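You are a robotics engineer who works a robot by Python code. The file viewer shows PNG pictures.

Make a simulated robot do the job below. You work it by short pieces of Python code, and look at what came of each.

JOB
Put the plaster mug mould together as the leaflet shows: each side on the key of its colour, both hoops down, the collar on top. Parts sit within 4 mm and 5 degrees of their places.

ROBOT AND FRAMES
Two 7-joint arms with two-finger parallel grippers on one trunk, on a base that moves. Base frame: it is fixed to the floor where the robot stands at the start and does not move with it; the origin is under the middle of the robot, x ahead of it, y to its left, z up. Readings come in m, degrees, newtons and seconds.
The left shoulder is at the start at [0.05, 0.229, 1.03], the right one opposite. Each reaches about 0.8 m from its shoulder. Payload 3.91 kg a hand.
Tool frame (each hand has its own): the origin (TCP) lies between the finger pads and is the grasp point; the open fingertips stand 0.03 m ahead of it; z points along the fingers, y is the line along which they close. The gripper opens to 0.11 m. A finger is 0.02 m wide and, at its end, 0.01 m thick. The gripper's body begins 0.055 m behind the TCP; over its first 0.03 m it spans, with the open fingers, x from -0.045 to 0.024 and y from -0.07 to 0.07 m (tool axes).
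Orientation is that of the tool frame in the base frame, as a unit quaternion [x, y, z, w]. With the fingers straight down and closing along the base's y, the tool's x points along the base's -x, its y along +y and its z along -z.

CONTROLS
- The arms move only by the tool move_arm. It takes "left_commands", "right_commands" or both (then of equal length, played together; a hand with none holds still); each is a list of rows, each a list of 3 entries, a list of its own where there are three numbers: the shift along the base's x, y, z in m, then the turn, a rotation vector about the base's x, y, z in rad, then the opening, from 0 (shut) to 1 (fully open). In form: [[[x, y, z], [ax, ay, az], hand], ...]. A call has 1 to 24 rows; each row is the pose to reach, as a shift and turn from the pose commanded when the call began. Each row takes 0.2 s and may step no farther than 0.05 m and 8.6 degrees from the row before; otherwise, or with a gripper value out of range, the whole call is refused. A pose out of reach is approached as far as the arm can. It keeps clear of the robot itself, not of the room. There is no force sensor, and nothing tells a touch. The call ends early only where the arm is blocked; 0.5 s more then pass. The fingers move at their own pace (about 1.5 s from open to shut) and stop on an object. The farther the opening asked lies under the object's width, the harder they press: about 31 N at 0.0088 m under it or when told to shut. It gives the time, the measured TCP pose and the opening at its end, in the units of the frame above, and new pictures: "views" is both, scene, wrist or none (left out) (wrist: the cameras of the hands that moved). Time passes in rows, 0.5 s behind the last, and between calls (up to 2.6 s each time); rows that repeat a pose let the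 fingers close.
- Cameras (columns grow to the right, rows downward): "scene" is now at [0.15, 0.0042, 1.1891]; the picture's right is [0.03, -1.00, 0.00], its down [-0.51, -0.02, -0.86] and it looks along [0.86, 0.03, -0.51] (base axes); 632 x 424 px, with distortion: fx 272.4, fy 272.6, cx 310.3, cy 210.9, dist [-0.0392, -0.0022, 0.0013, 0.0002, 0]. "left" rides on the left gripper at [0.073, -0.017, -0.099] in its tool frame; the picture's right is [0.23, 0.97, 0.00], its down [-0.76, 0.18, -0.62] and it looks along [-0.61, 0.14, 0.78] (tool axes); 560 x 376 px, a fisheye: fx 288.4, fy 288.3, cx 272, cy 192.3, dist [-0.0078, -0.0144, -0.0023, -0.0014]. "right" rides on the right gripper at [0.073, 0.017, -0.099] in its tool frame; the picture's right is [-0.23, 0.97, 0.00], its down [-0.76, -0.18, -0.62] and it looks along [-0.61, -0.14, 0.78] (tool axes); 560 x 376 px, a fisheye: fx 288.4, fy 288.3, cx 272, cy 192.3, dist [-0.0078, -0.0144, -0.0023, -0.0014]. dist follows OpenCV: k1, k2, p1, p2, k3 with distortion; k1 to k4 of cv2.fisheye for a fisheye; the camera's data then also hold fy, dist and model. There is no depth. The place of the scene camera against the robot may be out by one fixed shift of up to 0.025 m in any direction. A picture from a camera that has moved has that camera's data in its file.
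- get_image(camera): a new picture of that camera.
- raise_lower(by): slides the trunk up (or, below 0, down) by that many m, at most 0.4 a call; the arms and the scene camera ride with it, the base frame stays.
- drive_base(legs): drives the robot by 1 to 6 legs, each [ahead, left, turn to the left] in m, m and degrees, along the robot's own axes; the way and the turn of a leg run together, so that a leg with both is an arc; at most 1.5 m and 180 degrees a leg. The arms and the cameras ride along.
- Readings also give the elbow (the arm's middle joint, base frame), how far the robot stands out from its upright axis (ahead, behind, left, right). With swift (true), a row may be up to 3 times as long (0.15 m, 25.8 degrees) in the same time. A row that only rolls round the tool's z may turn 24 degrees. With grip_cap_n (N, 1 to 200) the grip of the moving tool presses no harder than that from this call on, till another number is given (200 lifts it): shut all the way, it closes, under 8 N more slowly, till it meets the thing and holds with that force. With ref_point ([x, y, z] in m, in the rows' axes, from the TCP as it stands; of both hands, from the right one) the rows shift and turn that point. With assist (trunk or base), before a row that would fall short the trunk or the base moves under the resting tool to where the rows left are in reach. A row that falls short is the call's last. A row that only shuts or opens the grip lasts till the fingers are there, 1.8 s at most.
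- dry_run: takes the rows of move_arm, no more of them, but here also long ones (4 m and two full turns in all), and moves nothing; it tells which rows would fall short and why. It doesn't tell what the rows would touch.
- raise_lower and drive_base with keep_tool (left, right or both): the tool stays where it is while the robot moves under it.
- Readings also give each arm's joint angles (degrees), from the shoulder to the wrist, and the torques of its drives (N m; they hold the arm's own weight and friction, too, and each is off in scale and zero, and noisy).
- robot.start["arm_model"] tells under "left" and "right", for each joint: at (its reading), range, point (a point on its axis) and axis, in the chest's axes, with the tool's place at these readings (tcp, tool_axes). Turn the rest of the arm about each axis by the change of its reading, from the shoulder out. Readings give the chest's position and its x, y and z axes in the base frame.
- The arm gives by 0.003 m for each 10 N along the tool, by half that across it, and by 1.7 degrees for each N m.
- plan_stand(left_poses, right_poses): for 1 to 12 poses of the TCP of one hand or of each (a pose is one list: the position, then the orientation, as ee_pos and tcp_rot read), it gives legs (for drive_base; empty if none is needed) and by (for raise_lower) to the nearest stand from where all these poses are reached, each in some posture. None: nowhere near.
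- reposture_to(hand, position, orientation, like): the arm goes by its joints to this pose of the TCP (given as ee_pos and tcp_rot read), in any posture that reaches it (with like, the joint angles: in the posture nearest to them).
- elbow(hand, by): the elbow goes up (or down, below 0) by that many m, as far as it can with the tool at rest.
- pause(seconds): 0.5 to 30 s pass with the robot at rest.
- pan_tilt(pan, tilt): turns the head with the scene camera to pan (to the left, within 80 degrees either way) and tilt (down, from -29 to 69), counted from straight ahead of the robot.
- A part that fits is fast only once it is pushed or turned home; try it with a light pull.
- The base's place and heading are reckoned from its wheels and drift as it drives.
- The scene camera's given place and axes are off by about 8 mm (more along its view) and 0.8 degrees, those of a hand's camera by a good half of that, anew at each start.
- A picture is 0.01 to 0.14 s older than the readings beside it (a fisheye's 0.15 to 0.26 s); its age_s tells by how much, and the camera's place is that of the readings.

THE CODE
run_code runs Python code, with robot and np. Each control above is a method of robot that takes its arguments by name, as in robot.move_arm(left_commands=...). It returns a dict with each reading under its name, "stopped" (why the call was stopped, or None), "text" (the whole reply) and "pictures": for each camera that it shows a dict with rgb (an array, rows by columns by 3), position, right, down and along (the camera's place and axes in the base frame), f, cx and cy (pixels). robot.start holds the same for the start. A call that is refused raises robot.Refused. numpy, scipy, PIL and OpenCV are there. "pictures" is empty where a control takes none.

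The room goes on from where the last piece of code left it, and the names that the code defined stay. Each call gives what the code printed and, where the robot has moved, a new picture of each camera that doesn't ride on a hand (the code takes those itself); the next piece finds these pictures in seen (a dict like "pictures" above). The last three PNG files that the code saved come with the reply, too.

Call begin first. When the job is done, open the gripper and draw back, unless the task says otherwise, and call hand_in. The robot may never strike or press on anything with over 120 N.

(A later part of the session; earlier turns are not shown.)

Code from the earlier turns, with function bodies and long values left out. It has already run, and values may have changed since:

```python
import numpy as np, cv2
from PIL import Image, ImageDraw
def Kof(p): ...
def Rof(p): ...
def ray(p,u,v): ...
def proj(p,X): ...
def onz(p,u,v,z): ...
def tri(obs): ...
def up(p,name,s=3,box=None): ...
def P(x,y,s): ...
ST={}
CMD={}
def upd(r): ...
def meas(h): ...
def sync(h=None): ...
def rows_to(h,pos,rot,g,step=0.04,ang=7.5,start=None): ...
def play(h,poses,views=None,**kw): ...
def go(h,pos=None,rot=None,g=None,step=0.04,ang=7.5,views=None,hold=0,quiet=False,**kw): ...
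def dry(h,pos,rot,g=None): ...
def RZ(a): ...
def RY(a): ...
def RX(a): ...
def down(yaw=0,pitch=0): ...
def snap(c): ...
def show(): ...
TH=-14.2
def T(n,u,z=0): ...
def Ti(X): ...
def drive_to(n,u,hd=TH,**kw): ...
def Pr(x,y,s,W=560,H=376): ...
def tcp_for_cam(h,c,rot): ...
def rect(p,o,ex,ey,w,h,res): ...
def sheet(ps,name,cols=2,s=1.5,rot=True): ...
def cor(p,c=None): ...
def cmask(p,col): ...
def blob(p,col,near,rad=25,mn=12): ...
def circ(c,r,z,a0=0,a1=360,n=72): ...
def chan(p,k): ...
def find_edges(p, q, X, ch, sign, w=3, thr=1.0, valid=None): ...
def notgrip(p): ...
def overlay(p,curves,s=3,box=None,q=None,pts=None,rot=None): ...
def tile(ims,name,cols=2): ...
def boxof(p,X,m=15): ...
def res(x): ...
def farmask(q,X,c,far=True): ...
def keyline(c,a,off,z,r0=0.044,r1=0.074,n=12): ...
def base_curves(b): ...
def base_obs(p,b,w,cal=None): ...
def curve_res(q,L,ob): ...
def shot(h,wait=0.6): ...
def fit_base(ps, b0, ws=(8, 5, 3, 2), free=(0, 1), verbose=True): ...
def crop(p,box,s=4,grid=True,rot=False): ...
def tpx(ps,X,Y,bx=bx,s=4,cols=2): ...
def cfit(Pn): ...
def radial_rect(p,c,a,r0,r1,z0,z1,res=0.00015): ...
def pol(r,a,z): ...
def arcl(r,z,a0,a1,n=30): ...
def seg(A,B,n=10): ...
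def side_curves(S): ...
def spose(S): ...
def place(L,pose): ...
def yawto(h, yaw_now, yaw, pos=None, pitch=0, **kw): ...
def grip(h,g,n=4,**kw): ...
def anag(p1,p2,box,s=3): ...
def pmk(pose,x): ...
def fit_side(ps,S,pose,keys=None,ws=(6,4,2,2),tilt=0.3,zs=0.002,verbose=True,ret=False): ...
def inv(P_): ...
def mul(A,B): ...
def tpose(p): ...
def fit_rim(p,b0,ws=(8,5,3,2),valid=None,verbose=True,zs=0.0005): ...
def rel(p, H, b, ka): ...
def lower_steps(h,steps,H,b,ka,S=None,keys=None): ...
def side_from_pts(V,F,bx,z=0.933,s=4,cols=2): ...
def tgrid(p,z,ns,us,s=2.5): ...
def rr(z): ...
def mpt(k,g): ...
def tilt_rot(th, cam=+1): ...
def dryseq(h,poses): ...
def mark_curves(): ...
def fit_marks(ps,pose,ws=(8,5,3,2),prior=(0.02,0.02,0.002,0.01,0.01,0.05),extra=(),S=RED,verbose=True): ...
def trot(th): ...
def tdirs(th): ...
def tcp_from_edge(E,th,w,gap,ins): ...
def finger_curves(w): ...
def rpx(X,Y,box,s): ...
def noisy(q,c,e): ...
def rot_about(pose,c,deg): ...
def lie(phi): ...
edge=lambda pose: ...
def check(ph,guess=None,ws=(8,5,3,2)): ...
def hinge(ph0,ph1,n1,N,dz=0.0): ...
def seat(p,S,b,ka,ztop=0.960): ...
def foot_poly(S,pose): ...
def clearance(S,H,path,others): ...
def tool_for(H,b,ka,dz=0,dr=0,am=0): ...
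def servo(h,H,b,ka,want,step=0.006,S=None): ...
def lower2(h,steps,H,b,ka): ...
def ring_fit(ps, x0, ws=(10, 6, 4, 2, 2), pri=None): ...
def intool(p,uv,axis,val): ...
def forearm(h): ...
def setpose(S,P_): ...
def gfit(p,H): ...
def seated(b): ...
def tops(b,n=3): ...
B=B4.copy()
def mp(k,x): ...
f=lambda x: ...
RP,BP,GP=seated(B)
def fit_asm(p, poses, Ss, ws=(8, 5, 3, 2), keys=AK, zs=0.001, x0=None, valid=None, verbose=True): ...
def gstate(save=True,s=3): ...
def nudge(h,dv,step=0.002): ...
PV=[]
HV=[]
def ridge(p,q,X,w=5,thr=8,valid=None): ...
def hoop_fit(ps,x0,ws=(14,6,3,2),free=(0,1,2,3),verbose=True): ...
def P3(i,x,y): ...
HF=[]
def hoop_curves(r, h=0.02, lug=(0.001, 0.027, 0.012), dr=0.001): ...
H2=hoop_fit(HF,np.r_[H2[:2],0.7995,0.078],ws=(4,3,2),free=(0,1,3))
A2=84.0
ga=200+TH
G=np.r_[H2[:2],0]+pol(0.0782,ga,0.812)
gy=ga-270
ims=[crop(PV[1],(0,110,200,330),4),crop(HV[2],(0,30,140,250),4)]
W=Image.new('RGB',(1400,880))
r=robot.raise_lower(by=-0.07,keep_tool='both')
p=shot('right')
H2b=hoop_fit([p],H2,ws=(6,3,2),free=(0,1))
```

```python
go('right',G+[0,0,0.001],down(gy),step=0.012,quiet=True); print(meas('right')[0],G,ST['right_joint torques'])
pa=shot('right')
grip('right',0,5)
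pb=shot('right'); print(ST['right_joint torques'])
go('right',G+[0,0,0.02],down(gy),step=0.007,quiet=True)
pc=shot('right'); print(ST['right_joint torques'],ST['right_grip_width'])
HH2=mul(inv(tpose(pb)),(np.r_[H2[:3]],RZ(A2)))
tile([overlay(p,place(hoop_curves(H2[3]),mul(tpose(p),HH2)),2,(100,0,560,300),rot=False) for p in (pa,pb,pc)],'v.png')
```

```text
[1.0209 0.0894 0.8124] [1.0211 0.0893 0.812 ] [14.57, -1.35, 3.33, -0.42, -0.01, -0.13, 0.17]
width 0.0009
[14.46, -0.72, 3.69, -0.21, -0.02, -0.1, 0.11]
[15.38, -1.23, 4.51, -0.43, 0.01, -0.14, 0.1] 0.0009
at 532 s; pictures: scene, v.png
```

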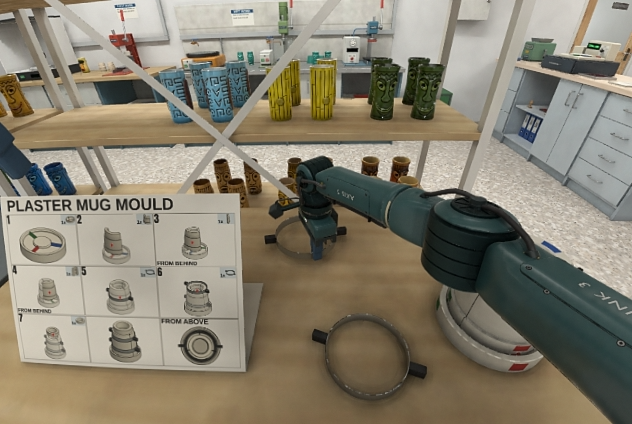

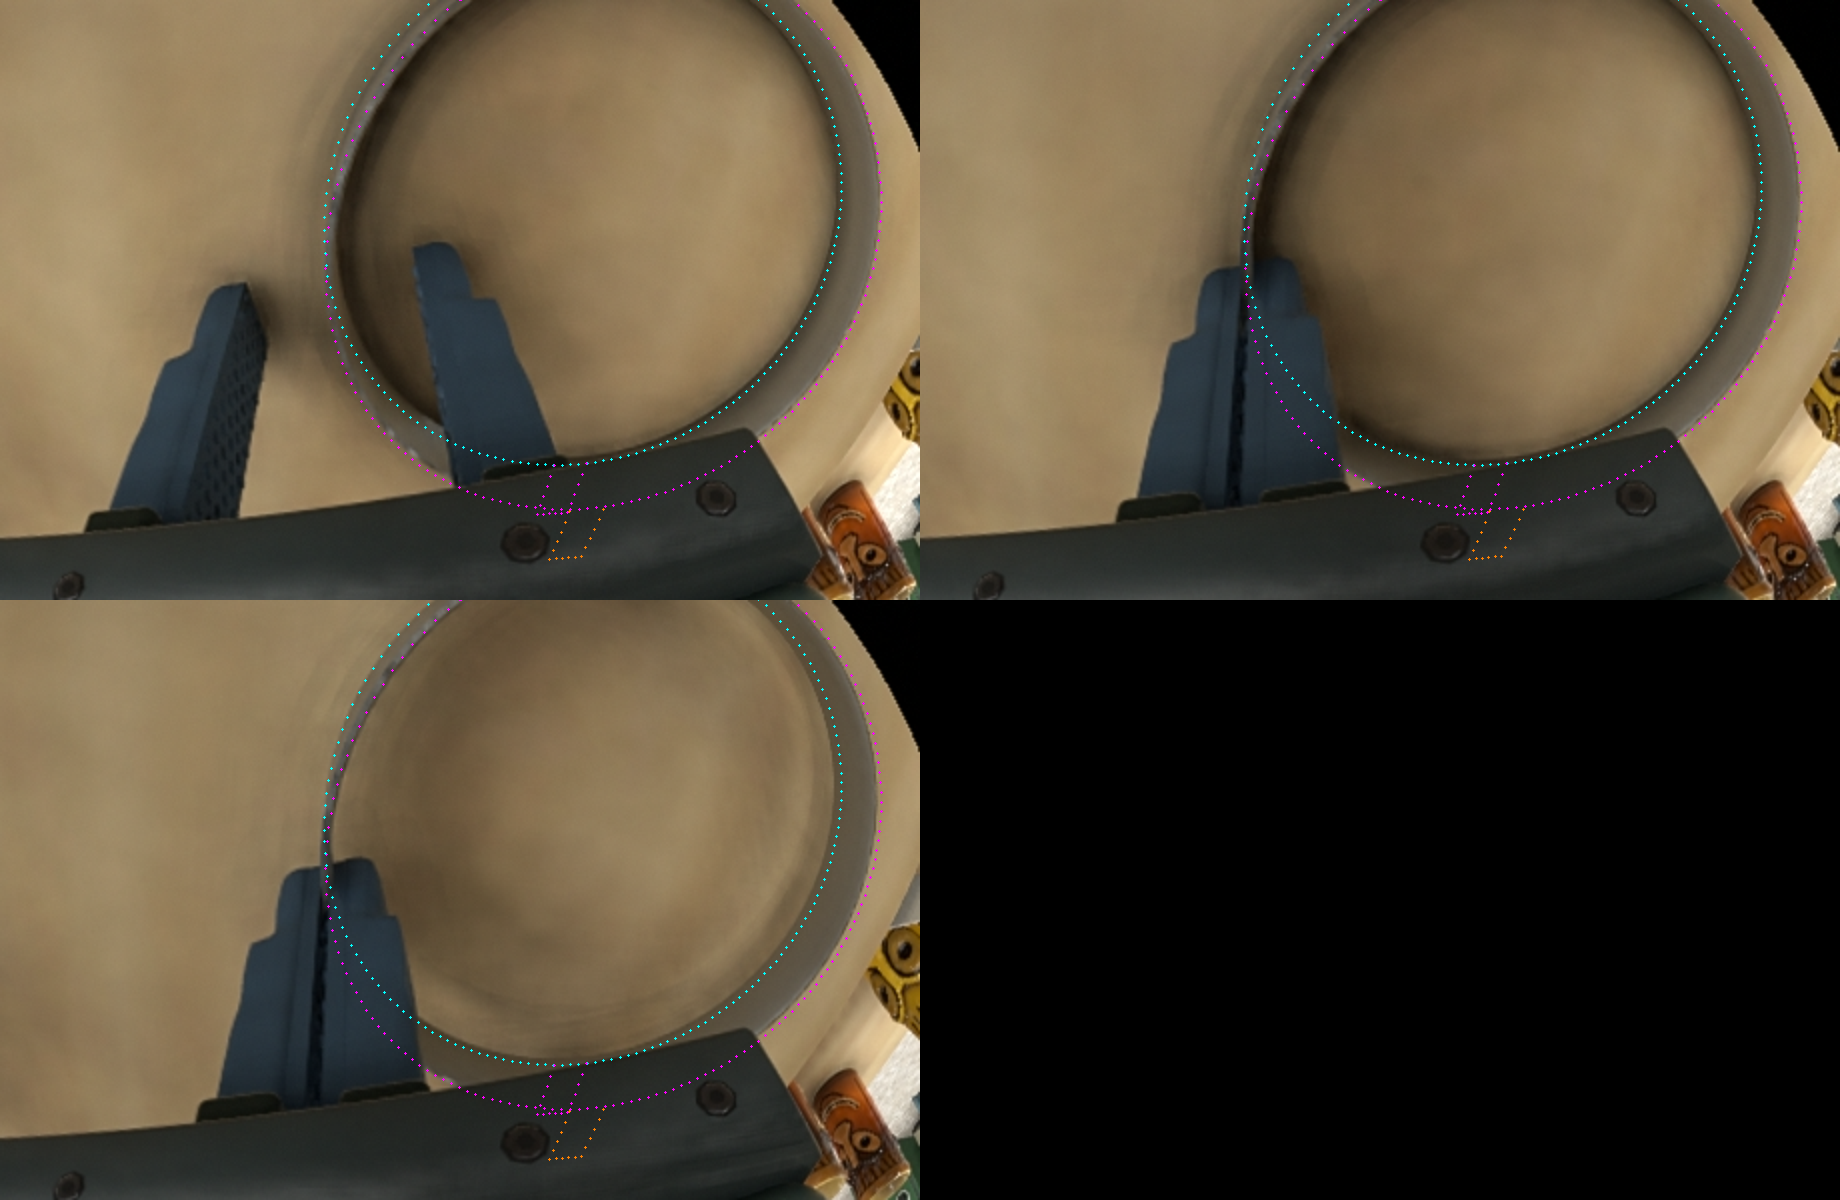

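```python
r=robot.elbow(hand='right',by=0.03); upd(r); print(ST['right_elbow'],ST['right_joint angles'])
Pc=mul(CMD['right'],HH2); c0=Pc[0].copy(); c1=T(0.985,0.30,c0[2]); path=[]
for s in np.linspace(0,1,15)[1:]:
    tp=mul((c0+(c1-c0)*s,RZ(82*s)*Pc[1]),inv(HH2)); path.append((tp[0],tp[1],0))
dryseq('right',[(a,b) for a,b,_ in path])
play('right',path[:7]); print(ST['right_elbow'],ST['right_joint angles'],ST['stopped'])
play('right',path[7:]); print(ST['right_elbow'],ST['right_joint angles'],ST['stopped'],Ti(meas('right')[0]))
yw=gy+82
```

```text
[0.74, 0.002, 1.0863] [85.7, -9.2, -114.0, 28.0, -70.9, 75.8, -74.6]
every row is in reach
[0.7355, -0.0709, 1.0992] [87.7, 4.3, -112.1, 42.0, -74.6, 73.7, -115.3] None
[0.7324, -0.0641, 1.0876] [84.9, 2.8, -108.8, 28.9, -75.9, 76.5, -166.7] None [1.0002 0.2252 0.8312]
at 536 s; pictures: scene
```

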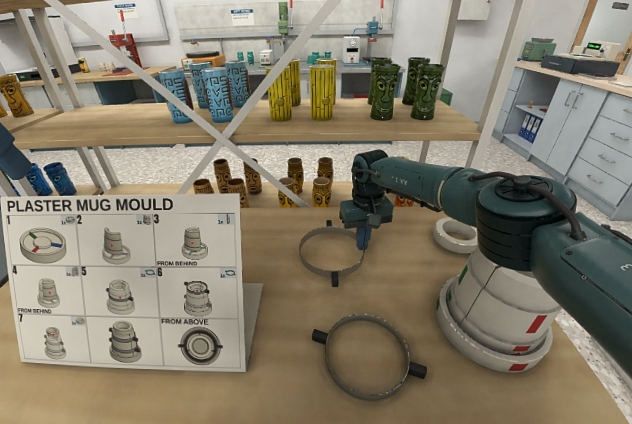

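```python
pos,rot=CMD['right']; go('right',np.r_[pos[:2],0.8135],rot,step=0.005,quiet=True); print(meas('right')[0],ST['right_joint torques'],ST['right_elbow'])
P2=mul(meas('right'),HH2)
grip('right',0.03/0.11,3)
go('right',np.r_[pos[:2],0.90],rot,step=0.02,quiet=True)
go('right',T(0.90,0.27,0.96),down(-20),quiet=True); yw=-20
r=robot.raise_lower(by=0.07,keep_tool='both'); upd(r); print(r['stopped'],ST['chest position'],ST['right_elbow'],ST['left_elbow']); sync()
HF2=[shot('right')]
yawto('right',yw,-100,T(0.92,0.28,0.96)); yw=-100; HF2.append(shot('right'))
yawto('right',yw,TH-180,T(0.88,0.30,0.96)); yw=TH-180; HF2.append(shot('right'))
print(P2[0],Ti(P2[0]),P2[1].as_euler('xyz',degrees=True))
sheet(HF2,'v.png',rot=False)
```

```text
[ 1.024  -0.0277  0.8123] [15.81, 0.96, 4.16, -1.86, 0.11, -0.12, 0.02] [0.7334, -0.0528, 1.075]
width 0.0296
None [0.4411, 0.2443, 1.1938] [0.7054, -0.1265, 1.2314] [0.7017, 0.7186, 1.2463]
right at [0.961  0.0453 0.9609] err [ 0.4242 -0.4619  0.9   ] j [100.2, 11.4, -116.8, 67.2, -70.3, 71.8, -44.0]
right at [0.9269 0.0755 0.9601] err [0.1959 0.5369 0.1   ] j [107.9, 8.6, -127.0, 77.6, -62.5, 62.6, 56.6]
[1.0288 0.0498 0.8002] [0.9851 0.3007 0.8002] [  0.1752   0.1394 165.8145]
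at 550 s; pictures: scene, v.png
```

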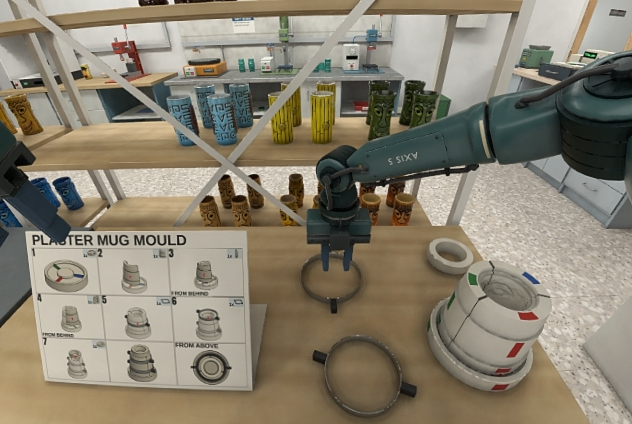

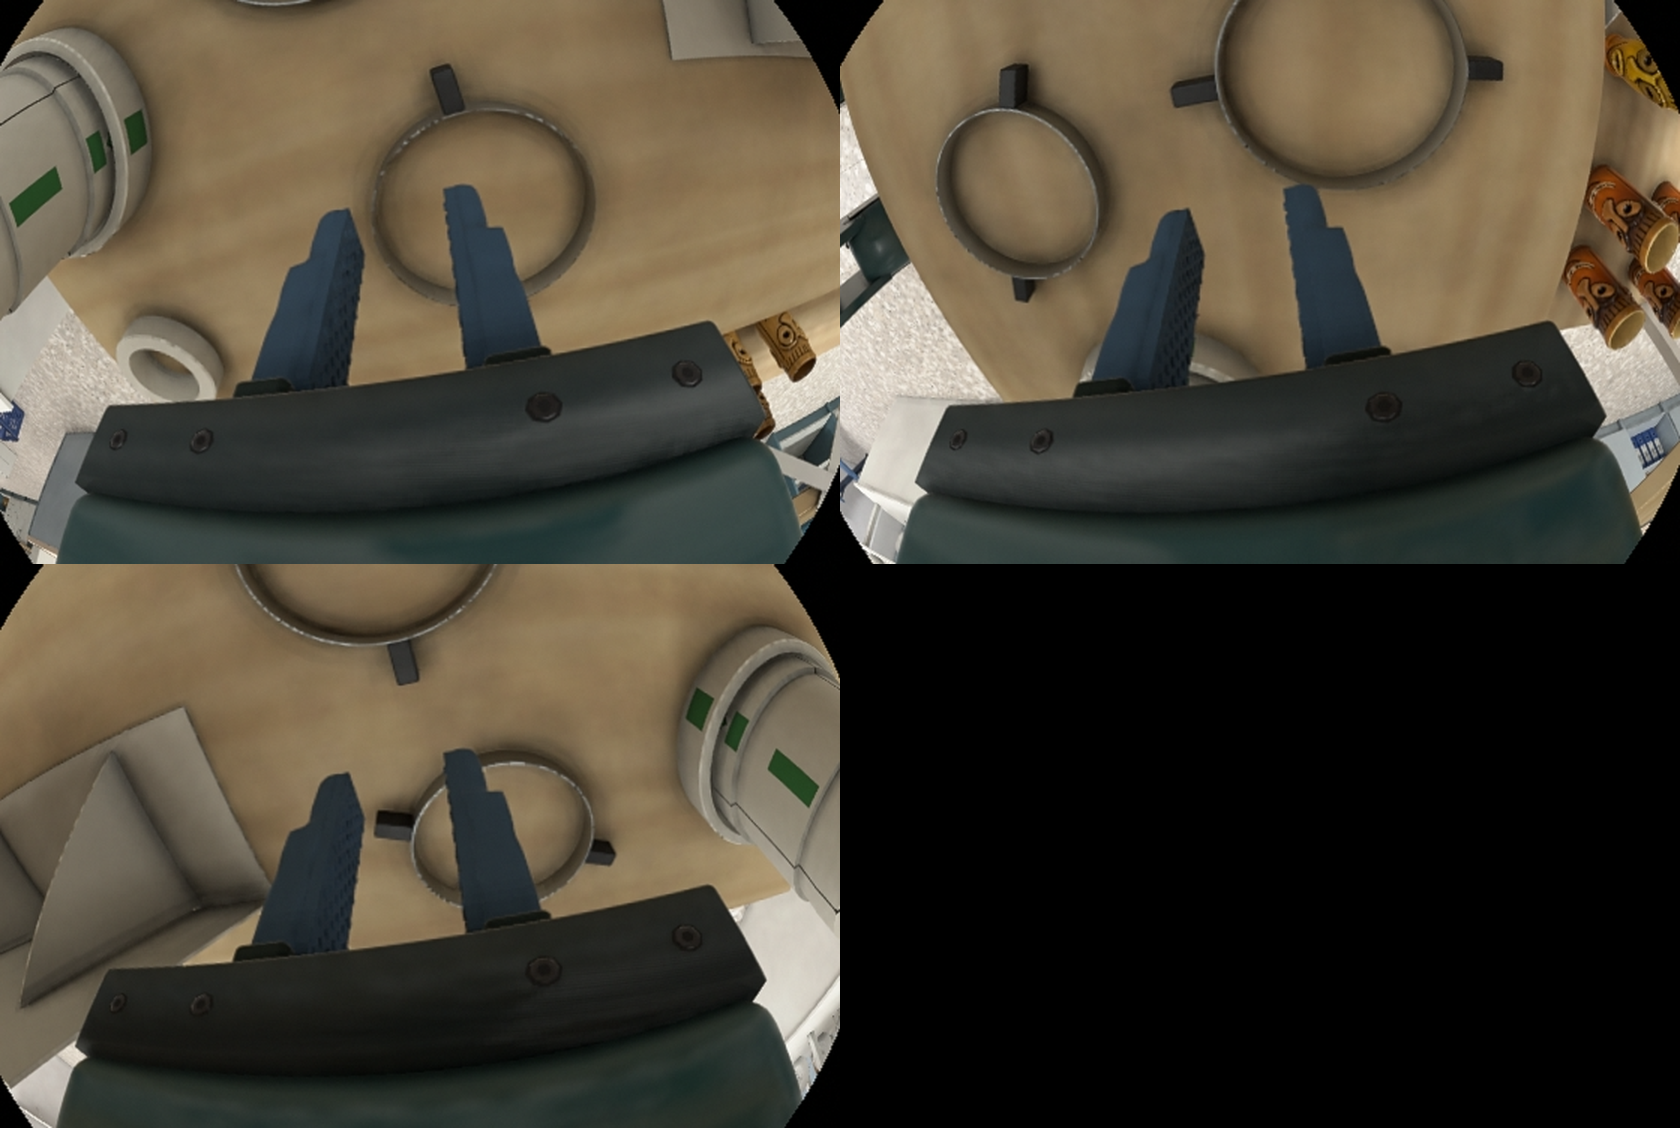

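```python
from scipy.spatial.transform import Rotation as Rot
def lug_edges(r,h=0.02):
    L=[]
    for s in (1,-1):
        a,b,w=r+0.004,r+0.027,0.006
        L+=[seg(np.array([s*a,-w,0]),np.array([s*(b-.002),-w,0]),8),seg(np.array([s*a,w,0]),np.array([s*(b-.002),w,0]),8),seg(np.array([s*b,-w+.002,0]),np.array([s*b,w-.002,0]),4)]
    return L
def lugtool(r,th=40,zb=0.003,gap=0.002):
    s,c=np.sin(np.radians(th)),np.cos(np.radians(th))
    z=np.array([-s,0,-c]); x=np.array([-c,0,s]); R=Rot.from_matrix(np.c_[x,np.cross(z,x),z])
    return (np.array([r+0.0017+gap+0.03*s+0.01*c,0,-0.02+zb+0.03*c+0.01*s]),R)
H2=hoop_fit(HF2,np.r_[P2[0][:2],0.7995,0.0778],ws=(6,3,2))
a=onz(cor(HF2[1]),(1175-840)/1.5,98/1.5,0.7995); b=onz(cor(HF2[1]),(1502-840)/1.5,70/1.5,0.7995); print(Ti(a),Ti(b),np.degrees(np.arctan2(*(a-b)[1::-1])))
P2=(np.r_[H2[:2],0.7995],RZ(165.8))
tile([overlay(p,place(hoop_curves(0.0778),P2),3,bx,rot=False) for p,bx in zip(HF2,[(200,20,480,220),(200,0,480,200),(130,0,410,200)])],'v.png')
LT=lugtool(0.0778); print(LT[0])
gp=mul(P2,LT); print(Ti(gp[0]))
KR=B[8]
def hoop_at(z,dxy=(0,0),ang=None): return (np.r_[B[:2]+dxy,z],RZ(KR+90 if ang is None else ang))
seq=[(gp[0]+[0,0,0.08],gp[1]),gp,mul((P2[0]+[0,0,0.23],P2[1]),LT),mul((T(0.88,0.15,1.03),RZ(165.8+45)),LT),mul(hoop_at(1.03),LT),mul(hoop_at(0.93),LT),mul(hoop_at(0.855),LT)]
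dryseq('right',seq)
```

```text
hoop [1.0261 0.0504 0.8029 0.0767] [0.9823 0.3006 0.    ] n [39, 49, 61] med 0.2
[0.8816 0.2981 0.7995] [1.0897 0.3004 0.7995] 166.44014106481285
[0.1084 0.     0.0124]
[0.8739 0.3006 0.8119]
every row is in reach
at 550 s; pictures: scene, v.png
```

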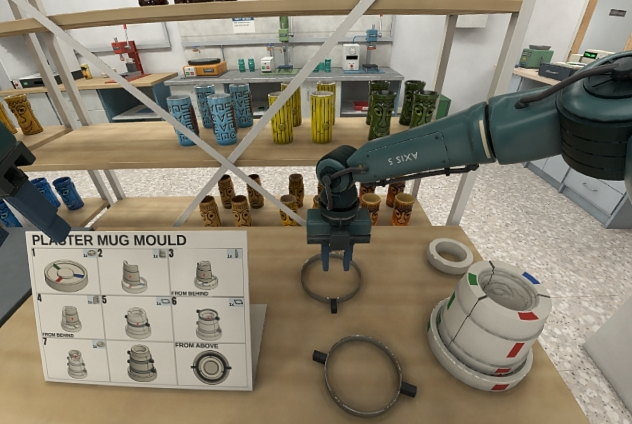

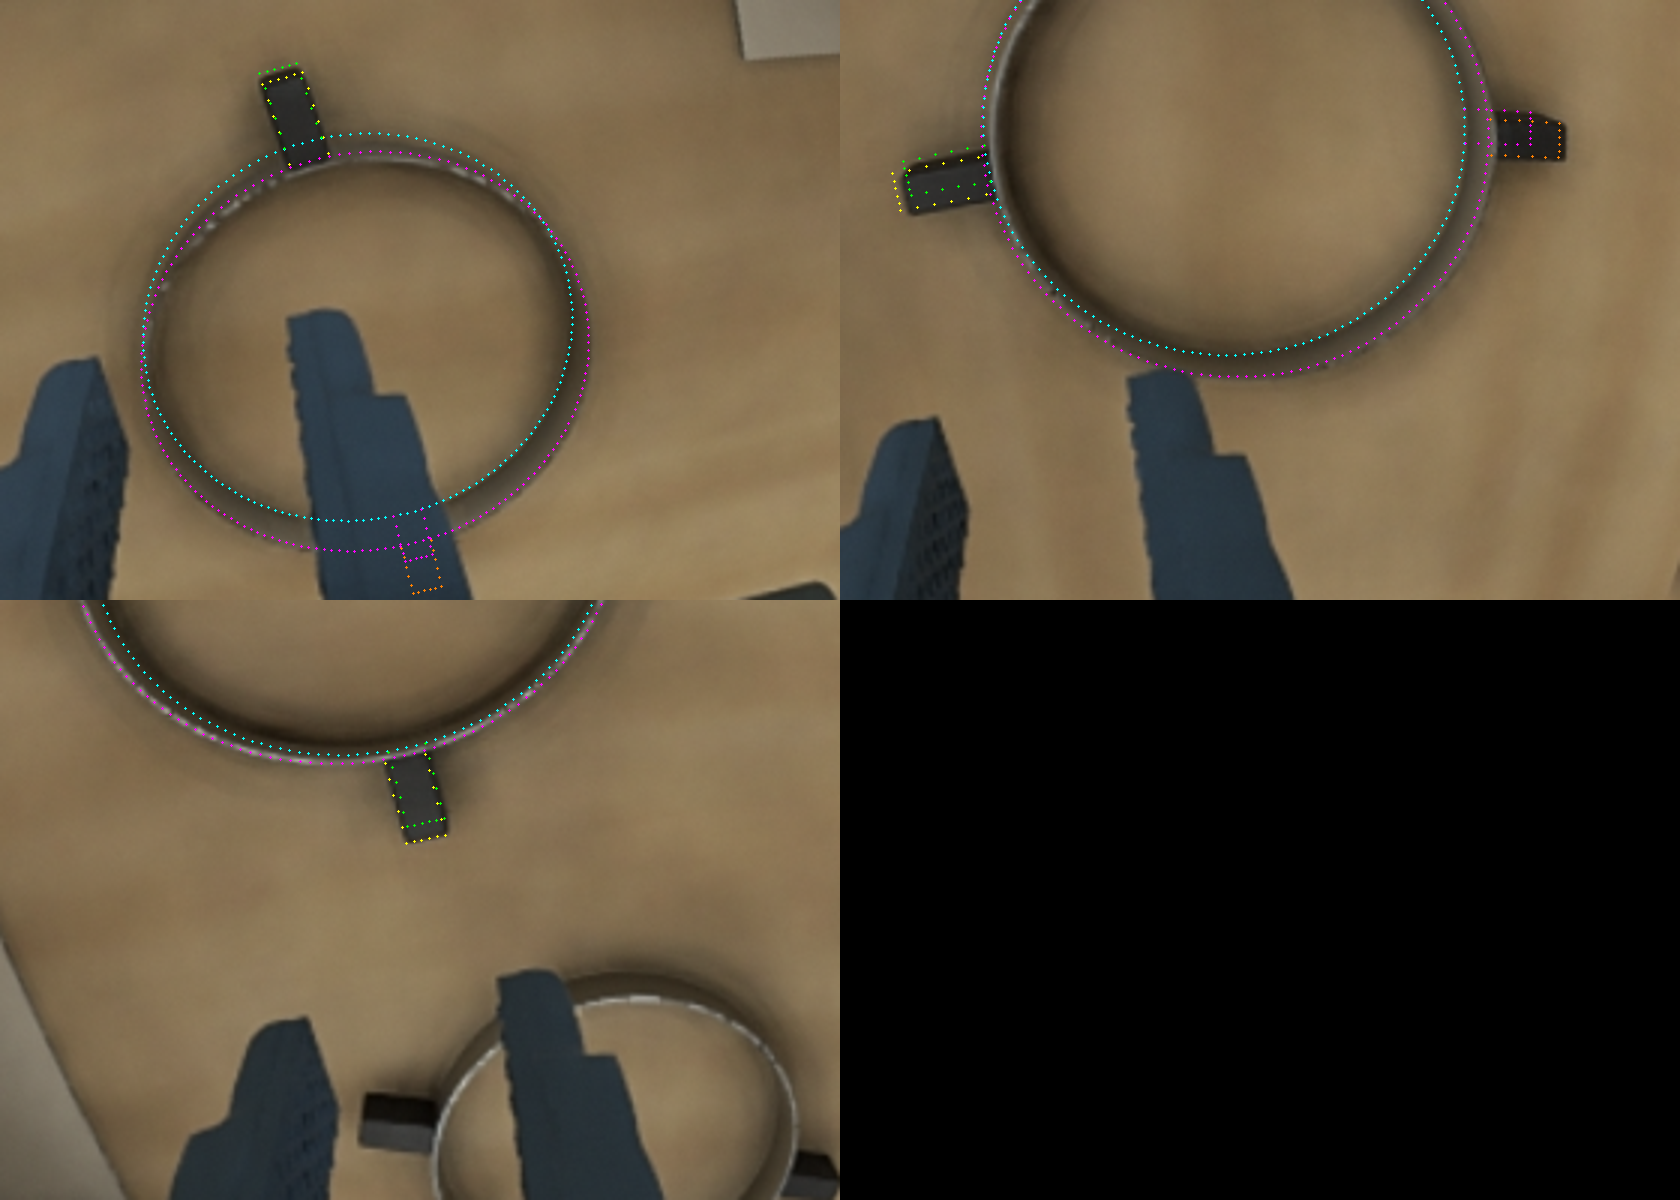

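```python
P2=(T(0.985,0.300,0.7995),RZ(166.0)); gp=mul(P2,LT)
go('right',gp[0]+[0,0,0.12],gp[1],g=0.035/0.11,quiet=True); print(ST['right_elbow'],ST['right_joint angles'])
go('right',gp[0]+[0,0,0.04],gp[1],step=0.02,quiet=True); print(ST['right_elbow'],ST['right_joint angles'])
p=shot('right')
H2=hoop_fit([p],np.r_[P2[0],0.0778],ws=(6,3,2),free=(0,1))
overlay(p,place(hoop_curves(0.0778),(H2[:3],P2[1])),3,rot=False).save('v.png')
```

```text
[0.7098, -0.1177, 1.2538] [104.0, 13.2, -127.9, 105.3, -131.8, 60.3, 112.4]
[0.7226, -0.1018, 1.2011] [93.2, 10.1, -131.8, 97.6, -141.7, 58.0, 117.6]
hoop [1.0272 0.0505 0.7995 0.0778] [0.9834 0.3009 0.    ] n [33] med 0.22
at 554 s; pictures: scene, v.png
```

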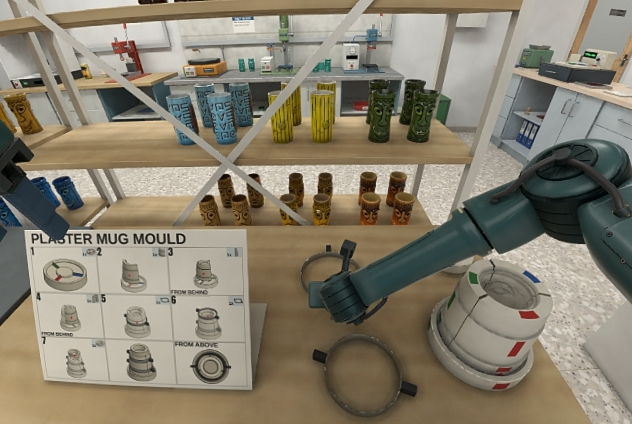

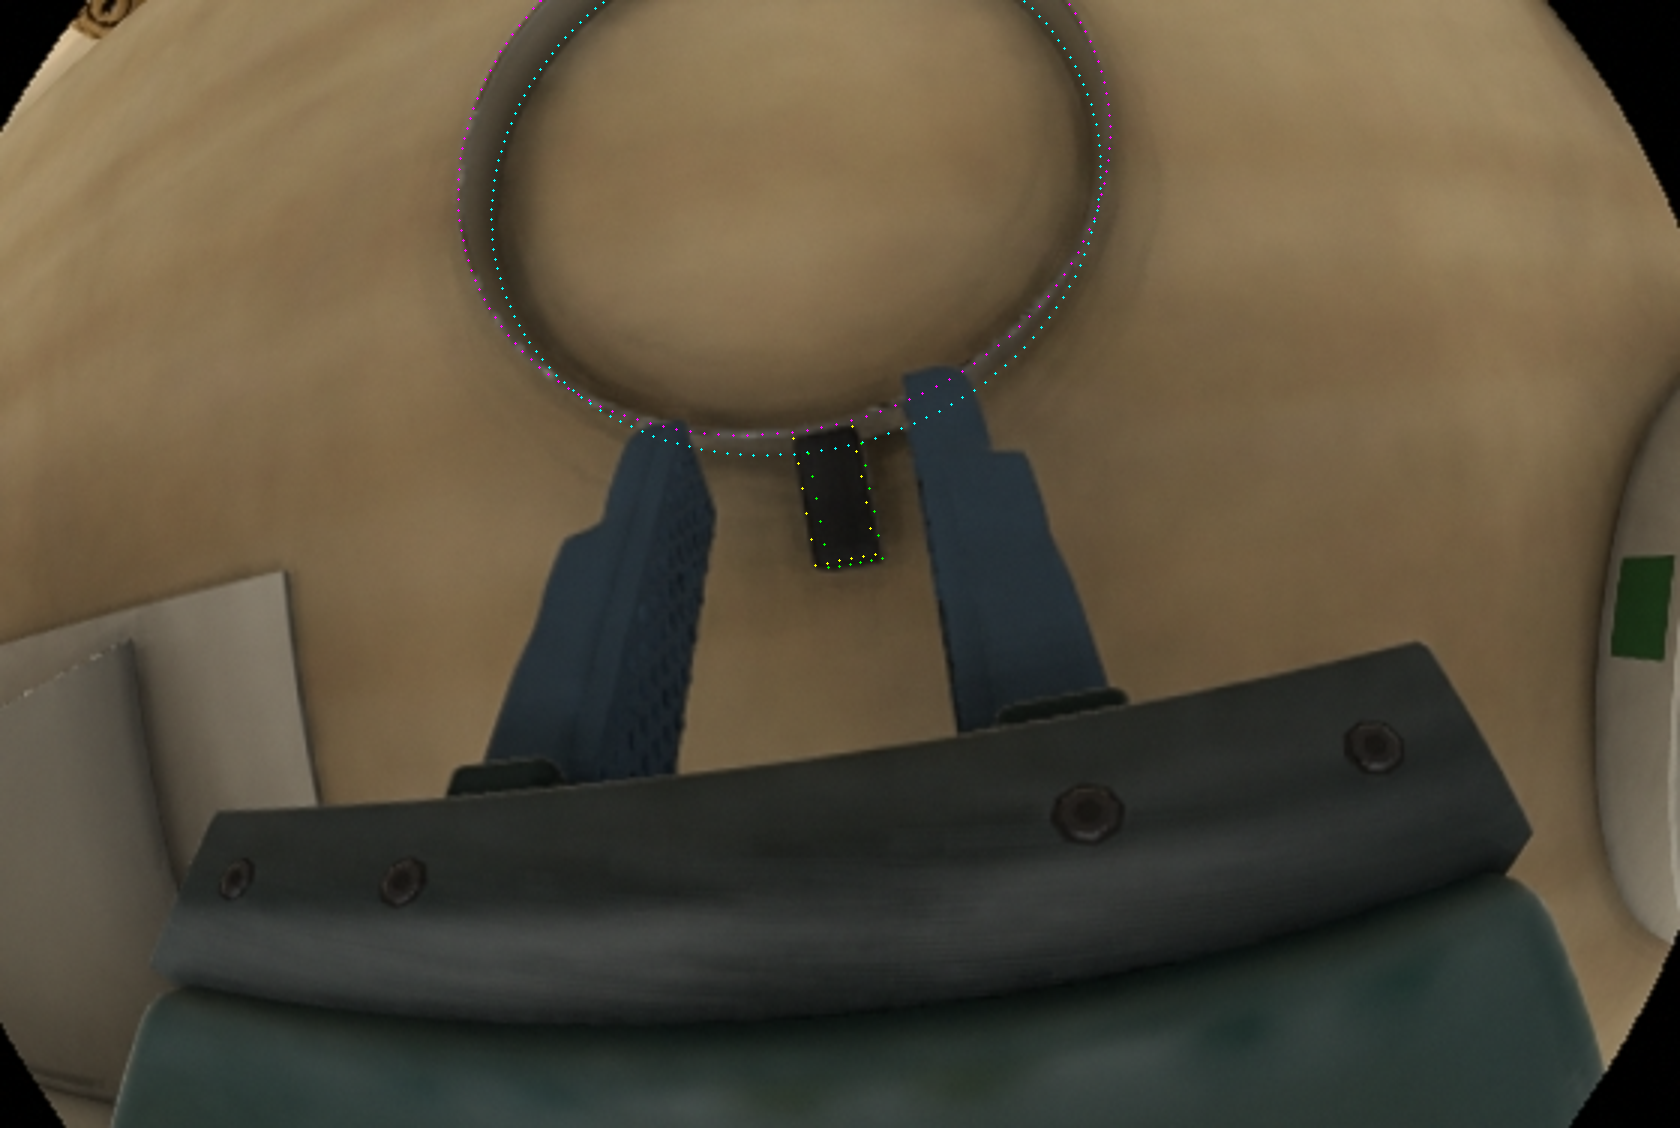

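```python
P2=(np.r_[H2[:2],0.7995],RZ(166.0)); gp=mul(P2,LT)
go('right',gp[0],gp[1],step=0.008,quiet=True); print(meas('right')[0],gp[0],ST['right_joint torques'],ST['right_elbow'])
pa=shot('right')
grip('right',0,5)
pb=shot('right'); print(ST['right_joint torques'])
go('right',gp[0]+[0,0,0.03],gp[1],step=0.007,quiet=True)
pc=shot('right'); print(ST['right_joint torques'],ST['right_grip_width'])
HH=inv(LT)
tile([overlay(p,place(hoop_curves(0.0778),mul(tpose(p),HH)),3,(110,0,420,220),rot=False) for p in (pa,pb,pc)],'v.png')
```

```text
[0.9238 0.077  0.8124] [0.9219 0.0767 0.8119] [11.99, 0.38, 6.83, -0.24, -0.49, 0.22, 0.16] [0.7182, -0.1027, 1.1542]
width 0.0132
[11.95, 0.22, 6.72, -0.79, -0.25, 0.17, 0.08]
[12.24, 0.29, 7.64, -0.98, -0.64, 0.23, 0.13] 0.0132
at 561 s; pictures: scene, v.png
```

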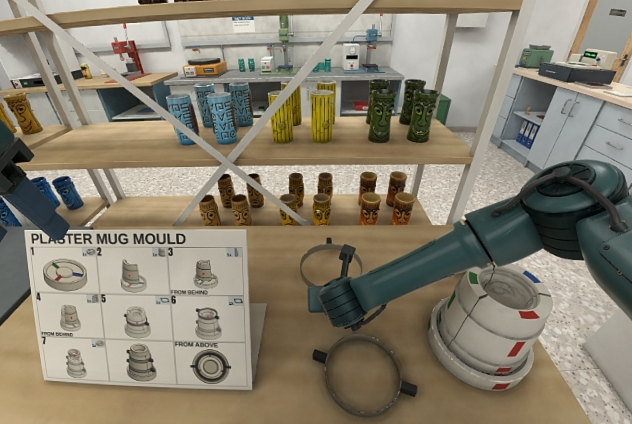

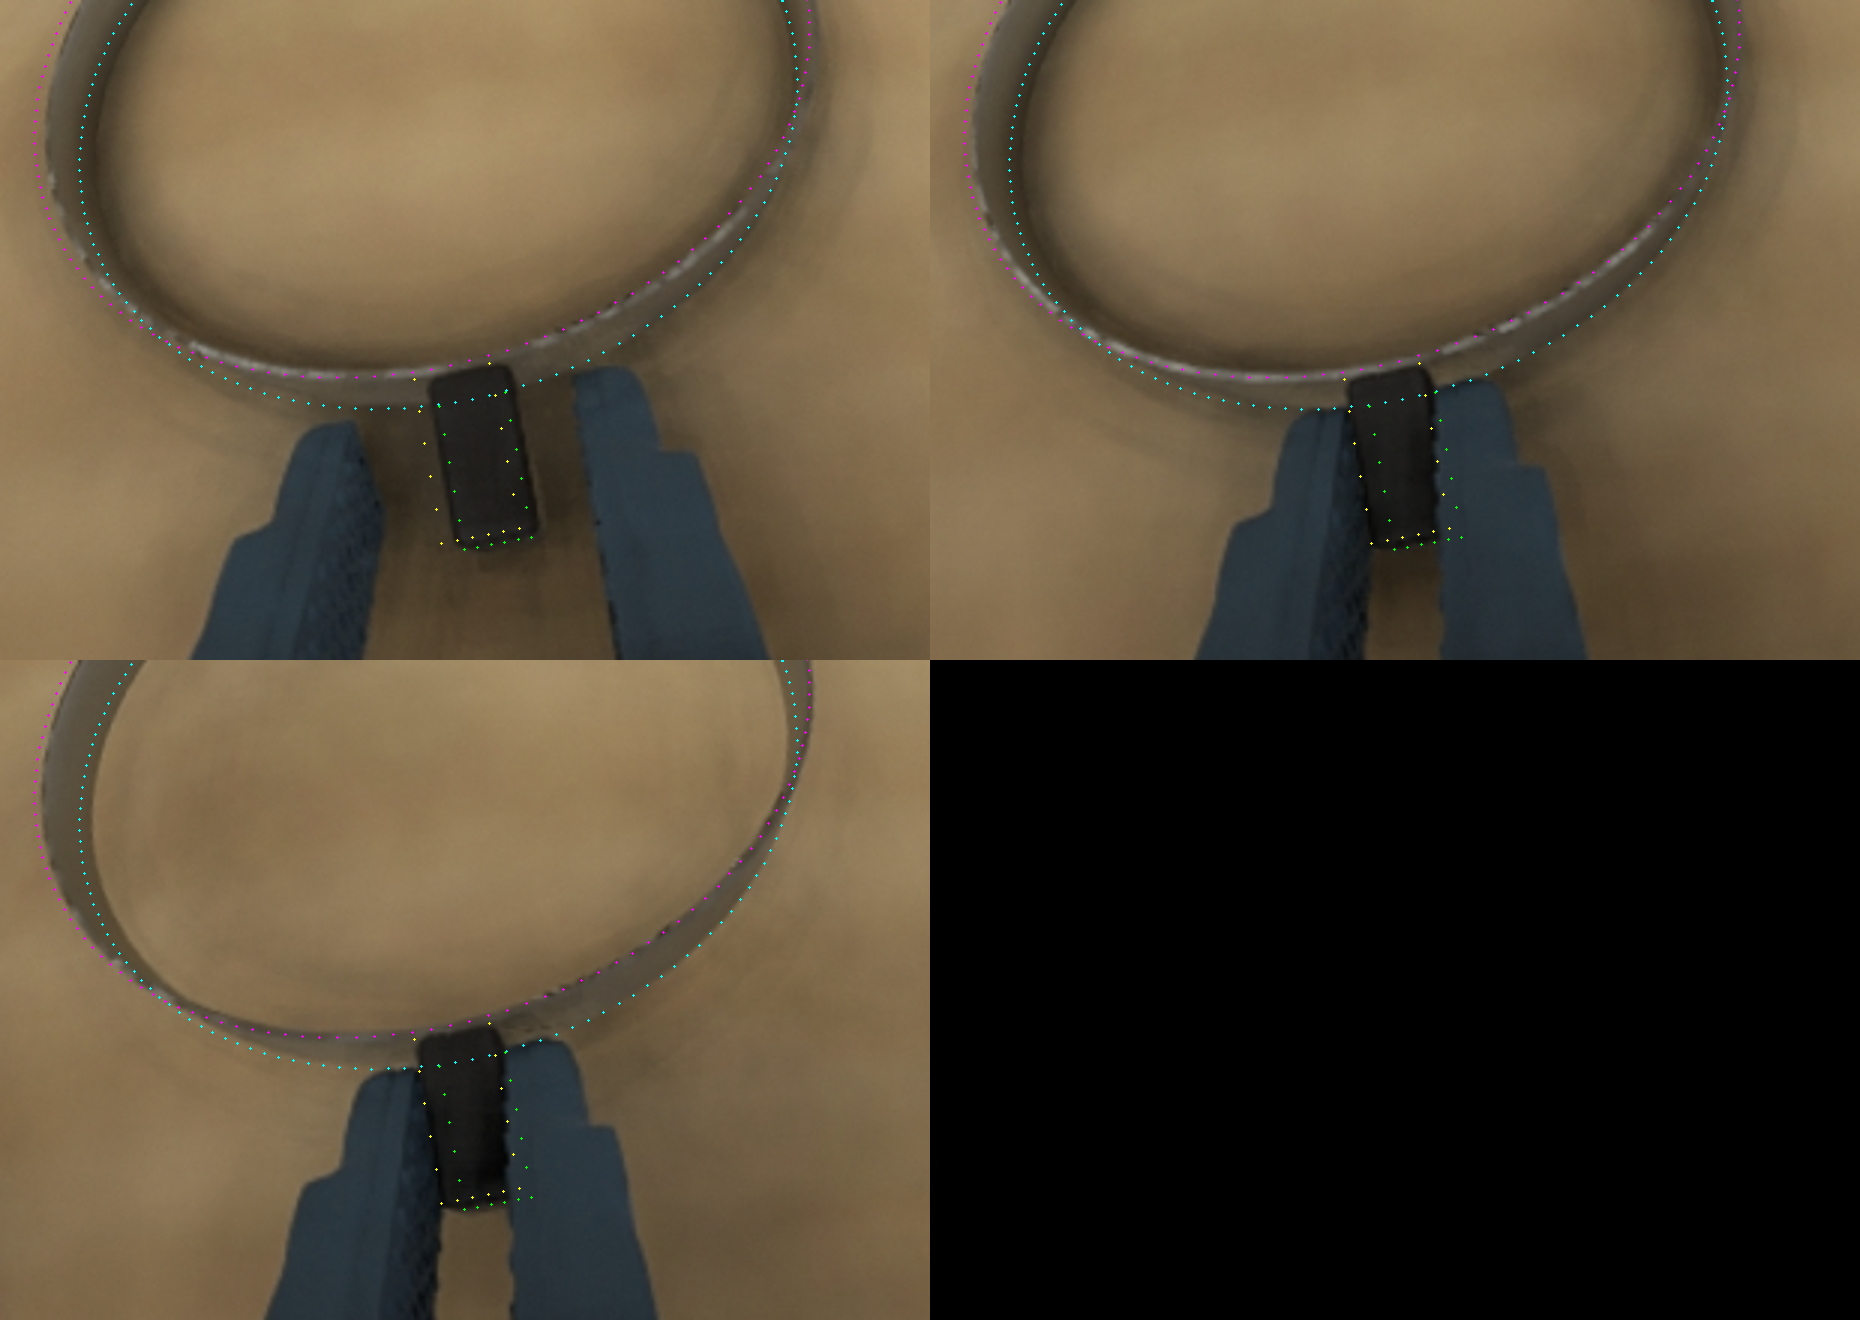

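```python
def hoop_path(Pa,Pb,HH,n):
    out=[]; dr=(Pb[1]*Pa[1].inv()).as_rotvec()
    for s in np.linspace(0,1,n+1)[1:]:
        s=0.5*s+0.5*(3*s*s-2*s**3)
        t=mul((Pa[0]+(Pb[0]-Pa[0])*s,Rot.from_rotvec(dr*s)*Pa[1]),inv(HH)); out.append((t[0],t[1],0))
    return out
Pa=mul(CMD['right'],HH); Pb=(np.r_[Pa[0][:2],1.02],Pa[1])
play('right',hoop_path(Pa,Pb,HH,10)); print(ST['stopped'],ST['right_elbow'],ST['right_joint angles'])
ps1=shot('scene'); p1=shot('right',0)
pth=hoop_path(Pb,hoop_at(1.02),HH,22)
dryseq('right',[(a,b) for a,b,_ in pth])
play('right',pth); print(ST['stopped'],ST['right_elbow'],ST['right_joint angles'],meas('right')[0],CMD['right'][0])
p=shot('right')
x,La=fit_asm(p,[spose(RP),spose(BP),spose(GP)],[RP,BP,GP])
overlay(p,place(hoop_curves(0.0778),mul(tpose(p),HH))+La,3,rot=False).save('v.png')
```

```text
None [0.682, -0.1415, 1.3021] [113.0, 19.0, -117.5, 109.6, -118.2, 66.1, 100.3]
every row is in reach
None [0.4424, -0.2985, 1.215] [112.3, 76.7, -120.7, 74.5, -42.8, 86.3, -96.9] [ 0.7519 -0.2961  1.0331] [ 0.7488 -0.294   1.0324]
asm [-0.3 -0.9 -2.3] 0.01 n 174 med 0.31
at 569 s; pictures: scene, v.png
```

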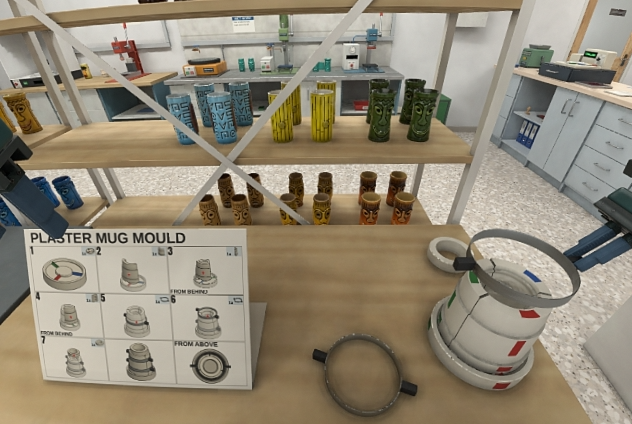

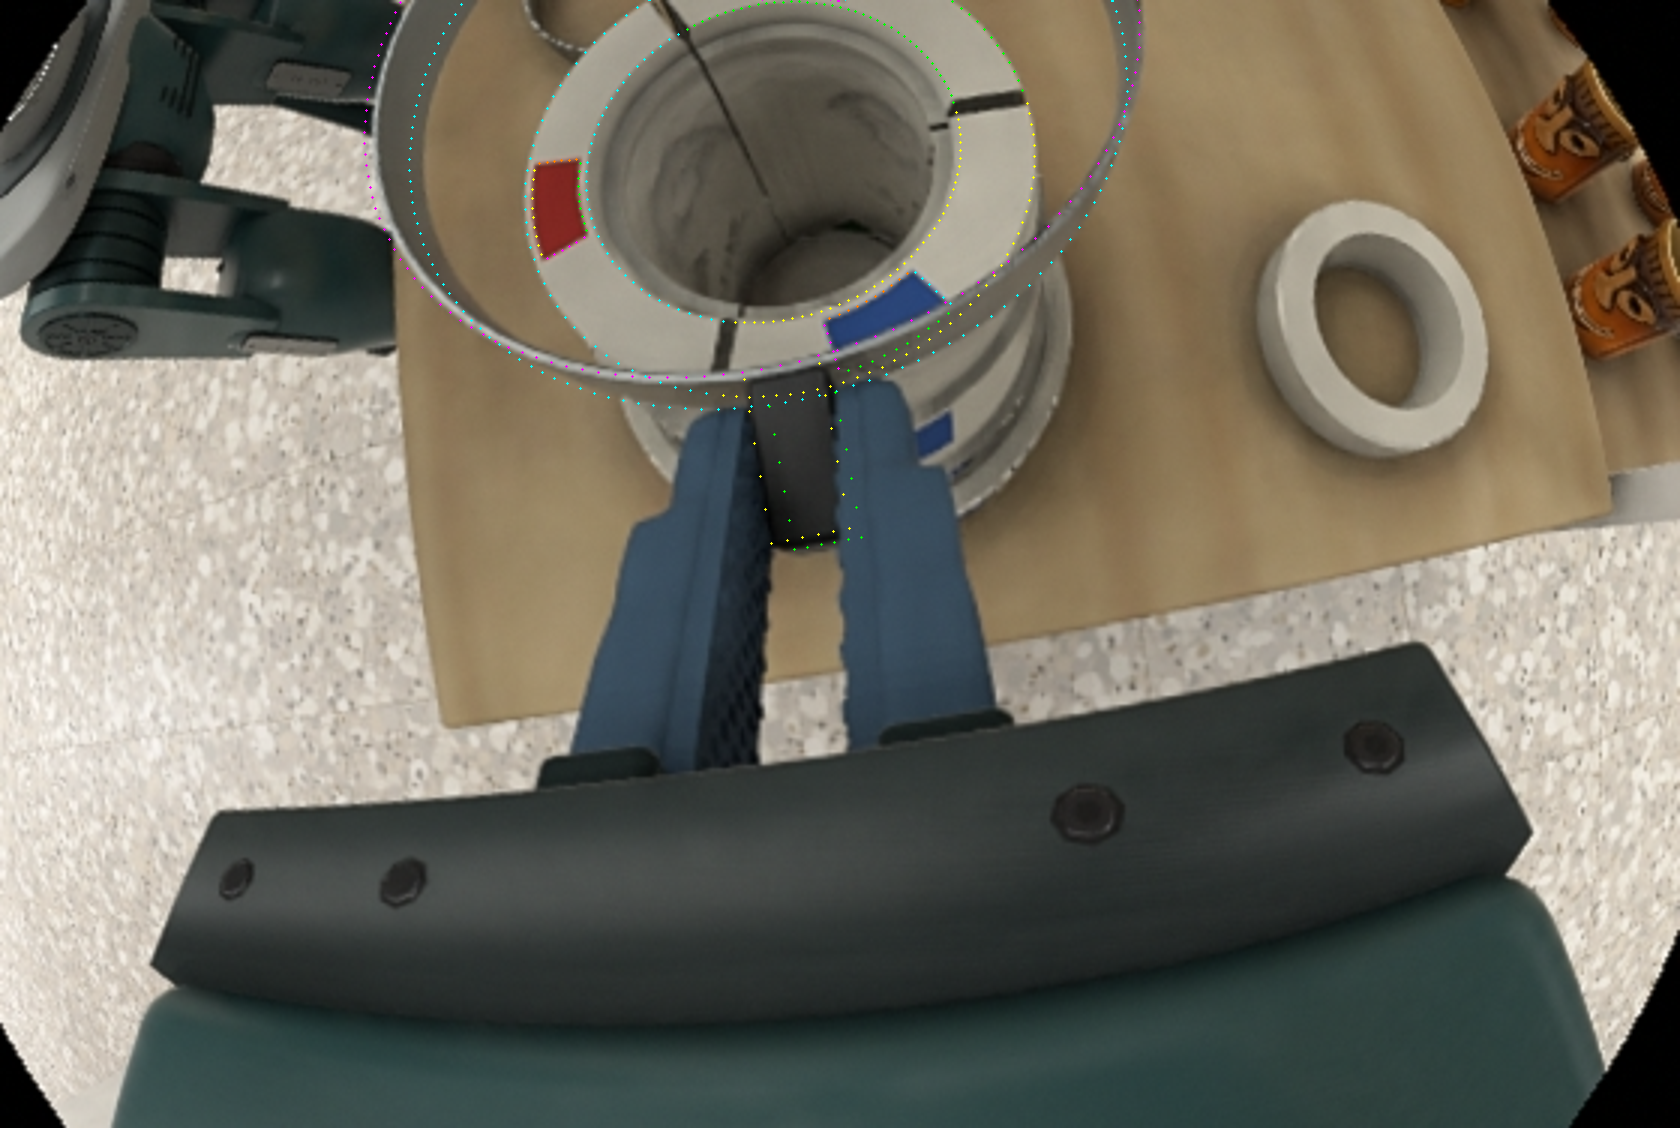

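```python
LP=(T(0.715,0.19,1.06),down(TH-65,48))
dryseq('left',[(T(0.69,0.42,1.17),down(TH-30,30)),LP])
go('left',T(0.69,0.42,1.17),down(TH-30,30),g=1.0,quiet=True); print(ST['left_elbow'],ST['stopped'])
go('left',LP[0],LP[1],step=0.03); print(ST['left_elbow'],ST['stopped'])
pl=shot('left'); p=shot('right',0)
Ph=mul(tpose(p),HH)
overlay(pl,place(hoop_curves(0.0778),Ph)+tops(B),3,rot=True).save('v.png')
```

```text
every row is in reach
[0.8, 0.5856, 1.3142] None
left at [0.7389 0.008  1.0604] err mm [-0.8618 -0.7998  0.4   ] rot err [0.04 0.03 0.03] w 0.11 t 573.0
[0.8523, 0.4093, 1.2251] None
at 574 s; pictures: scene, v.png
```

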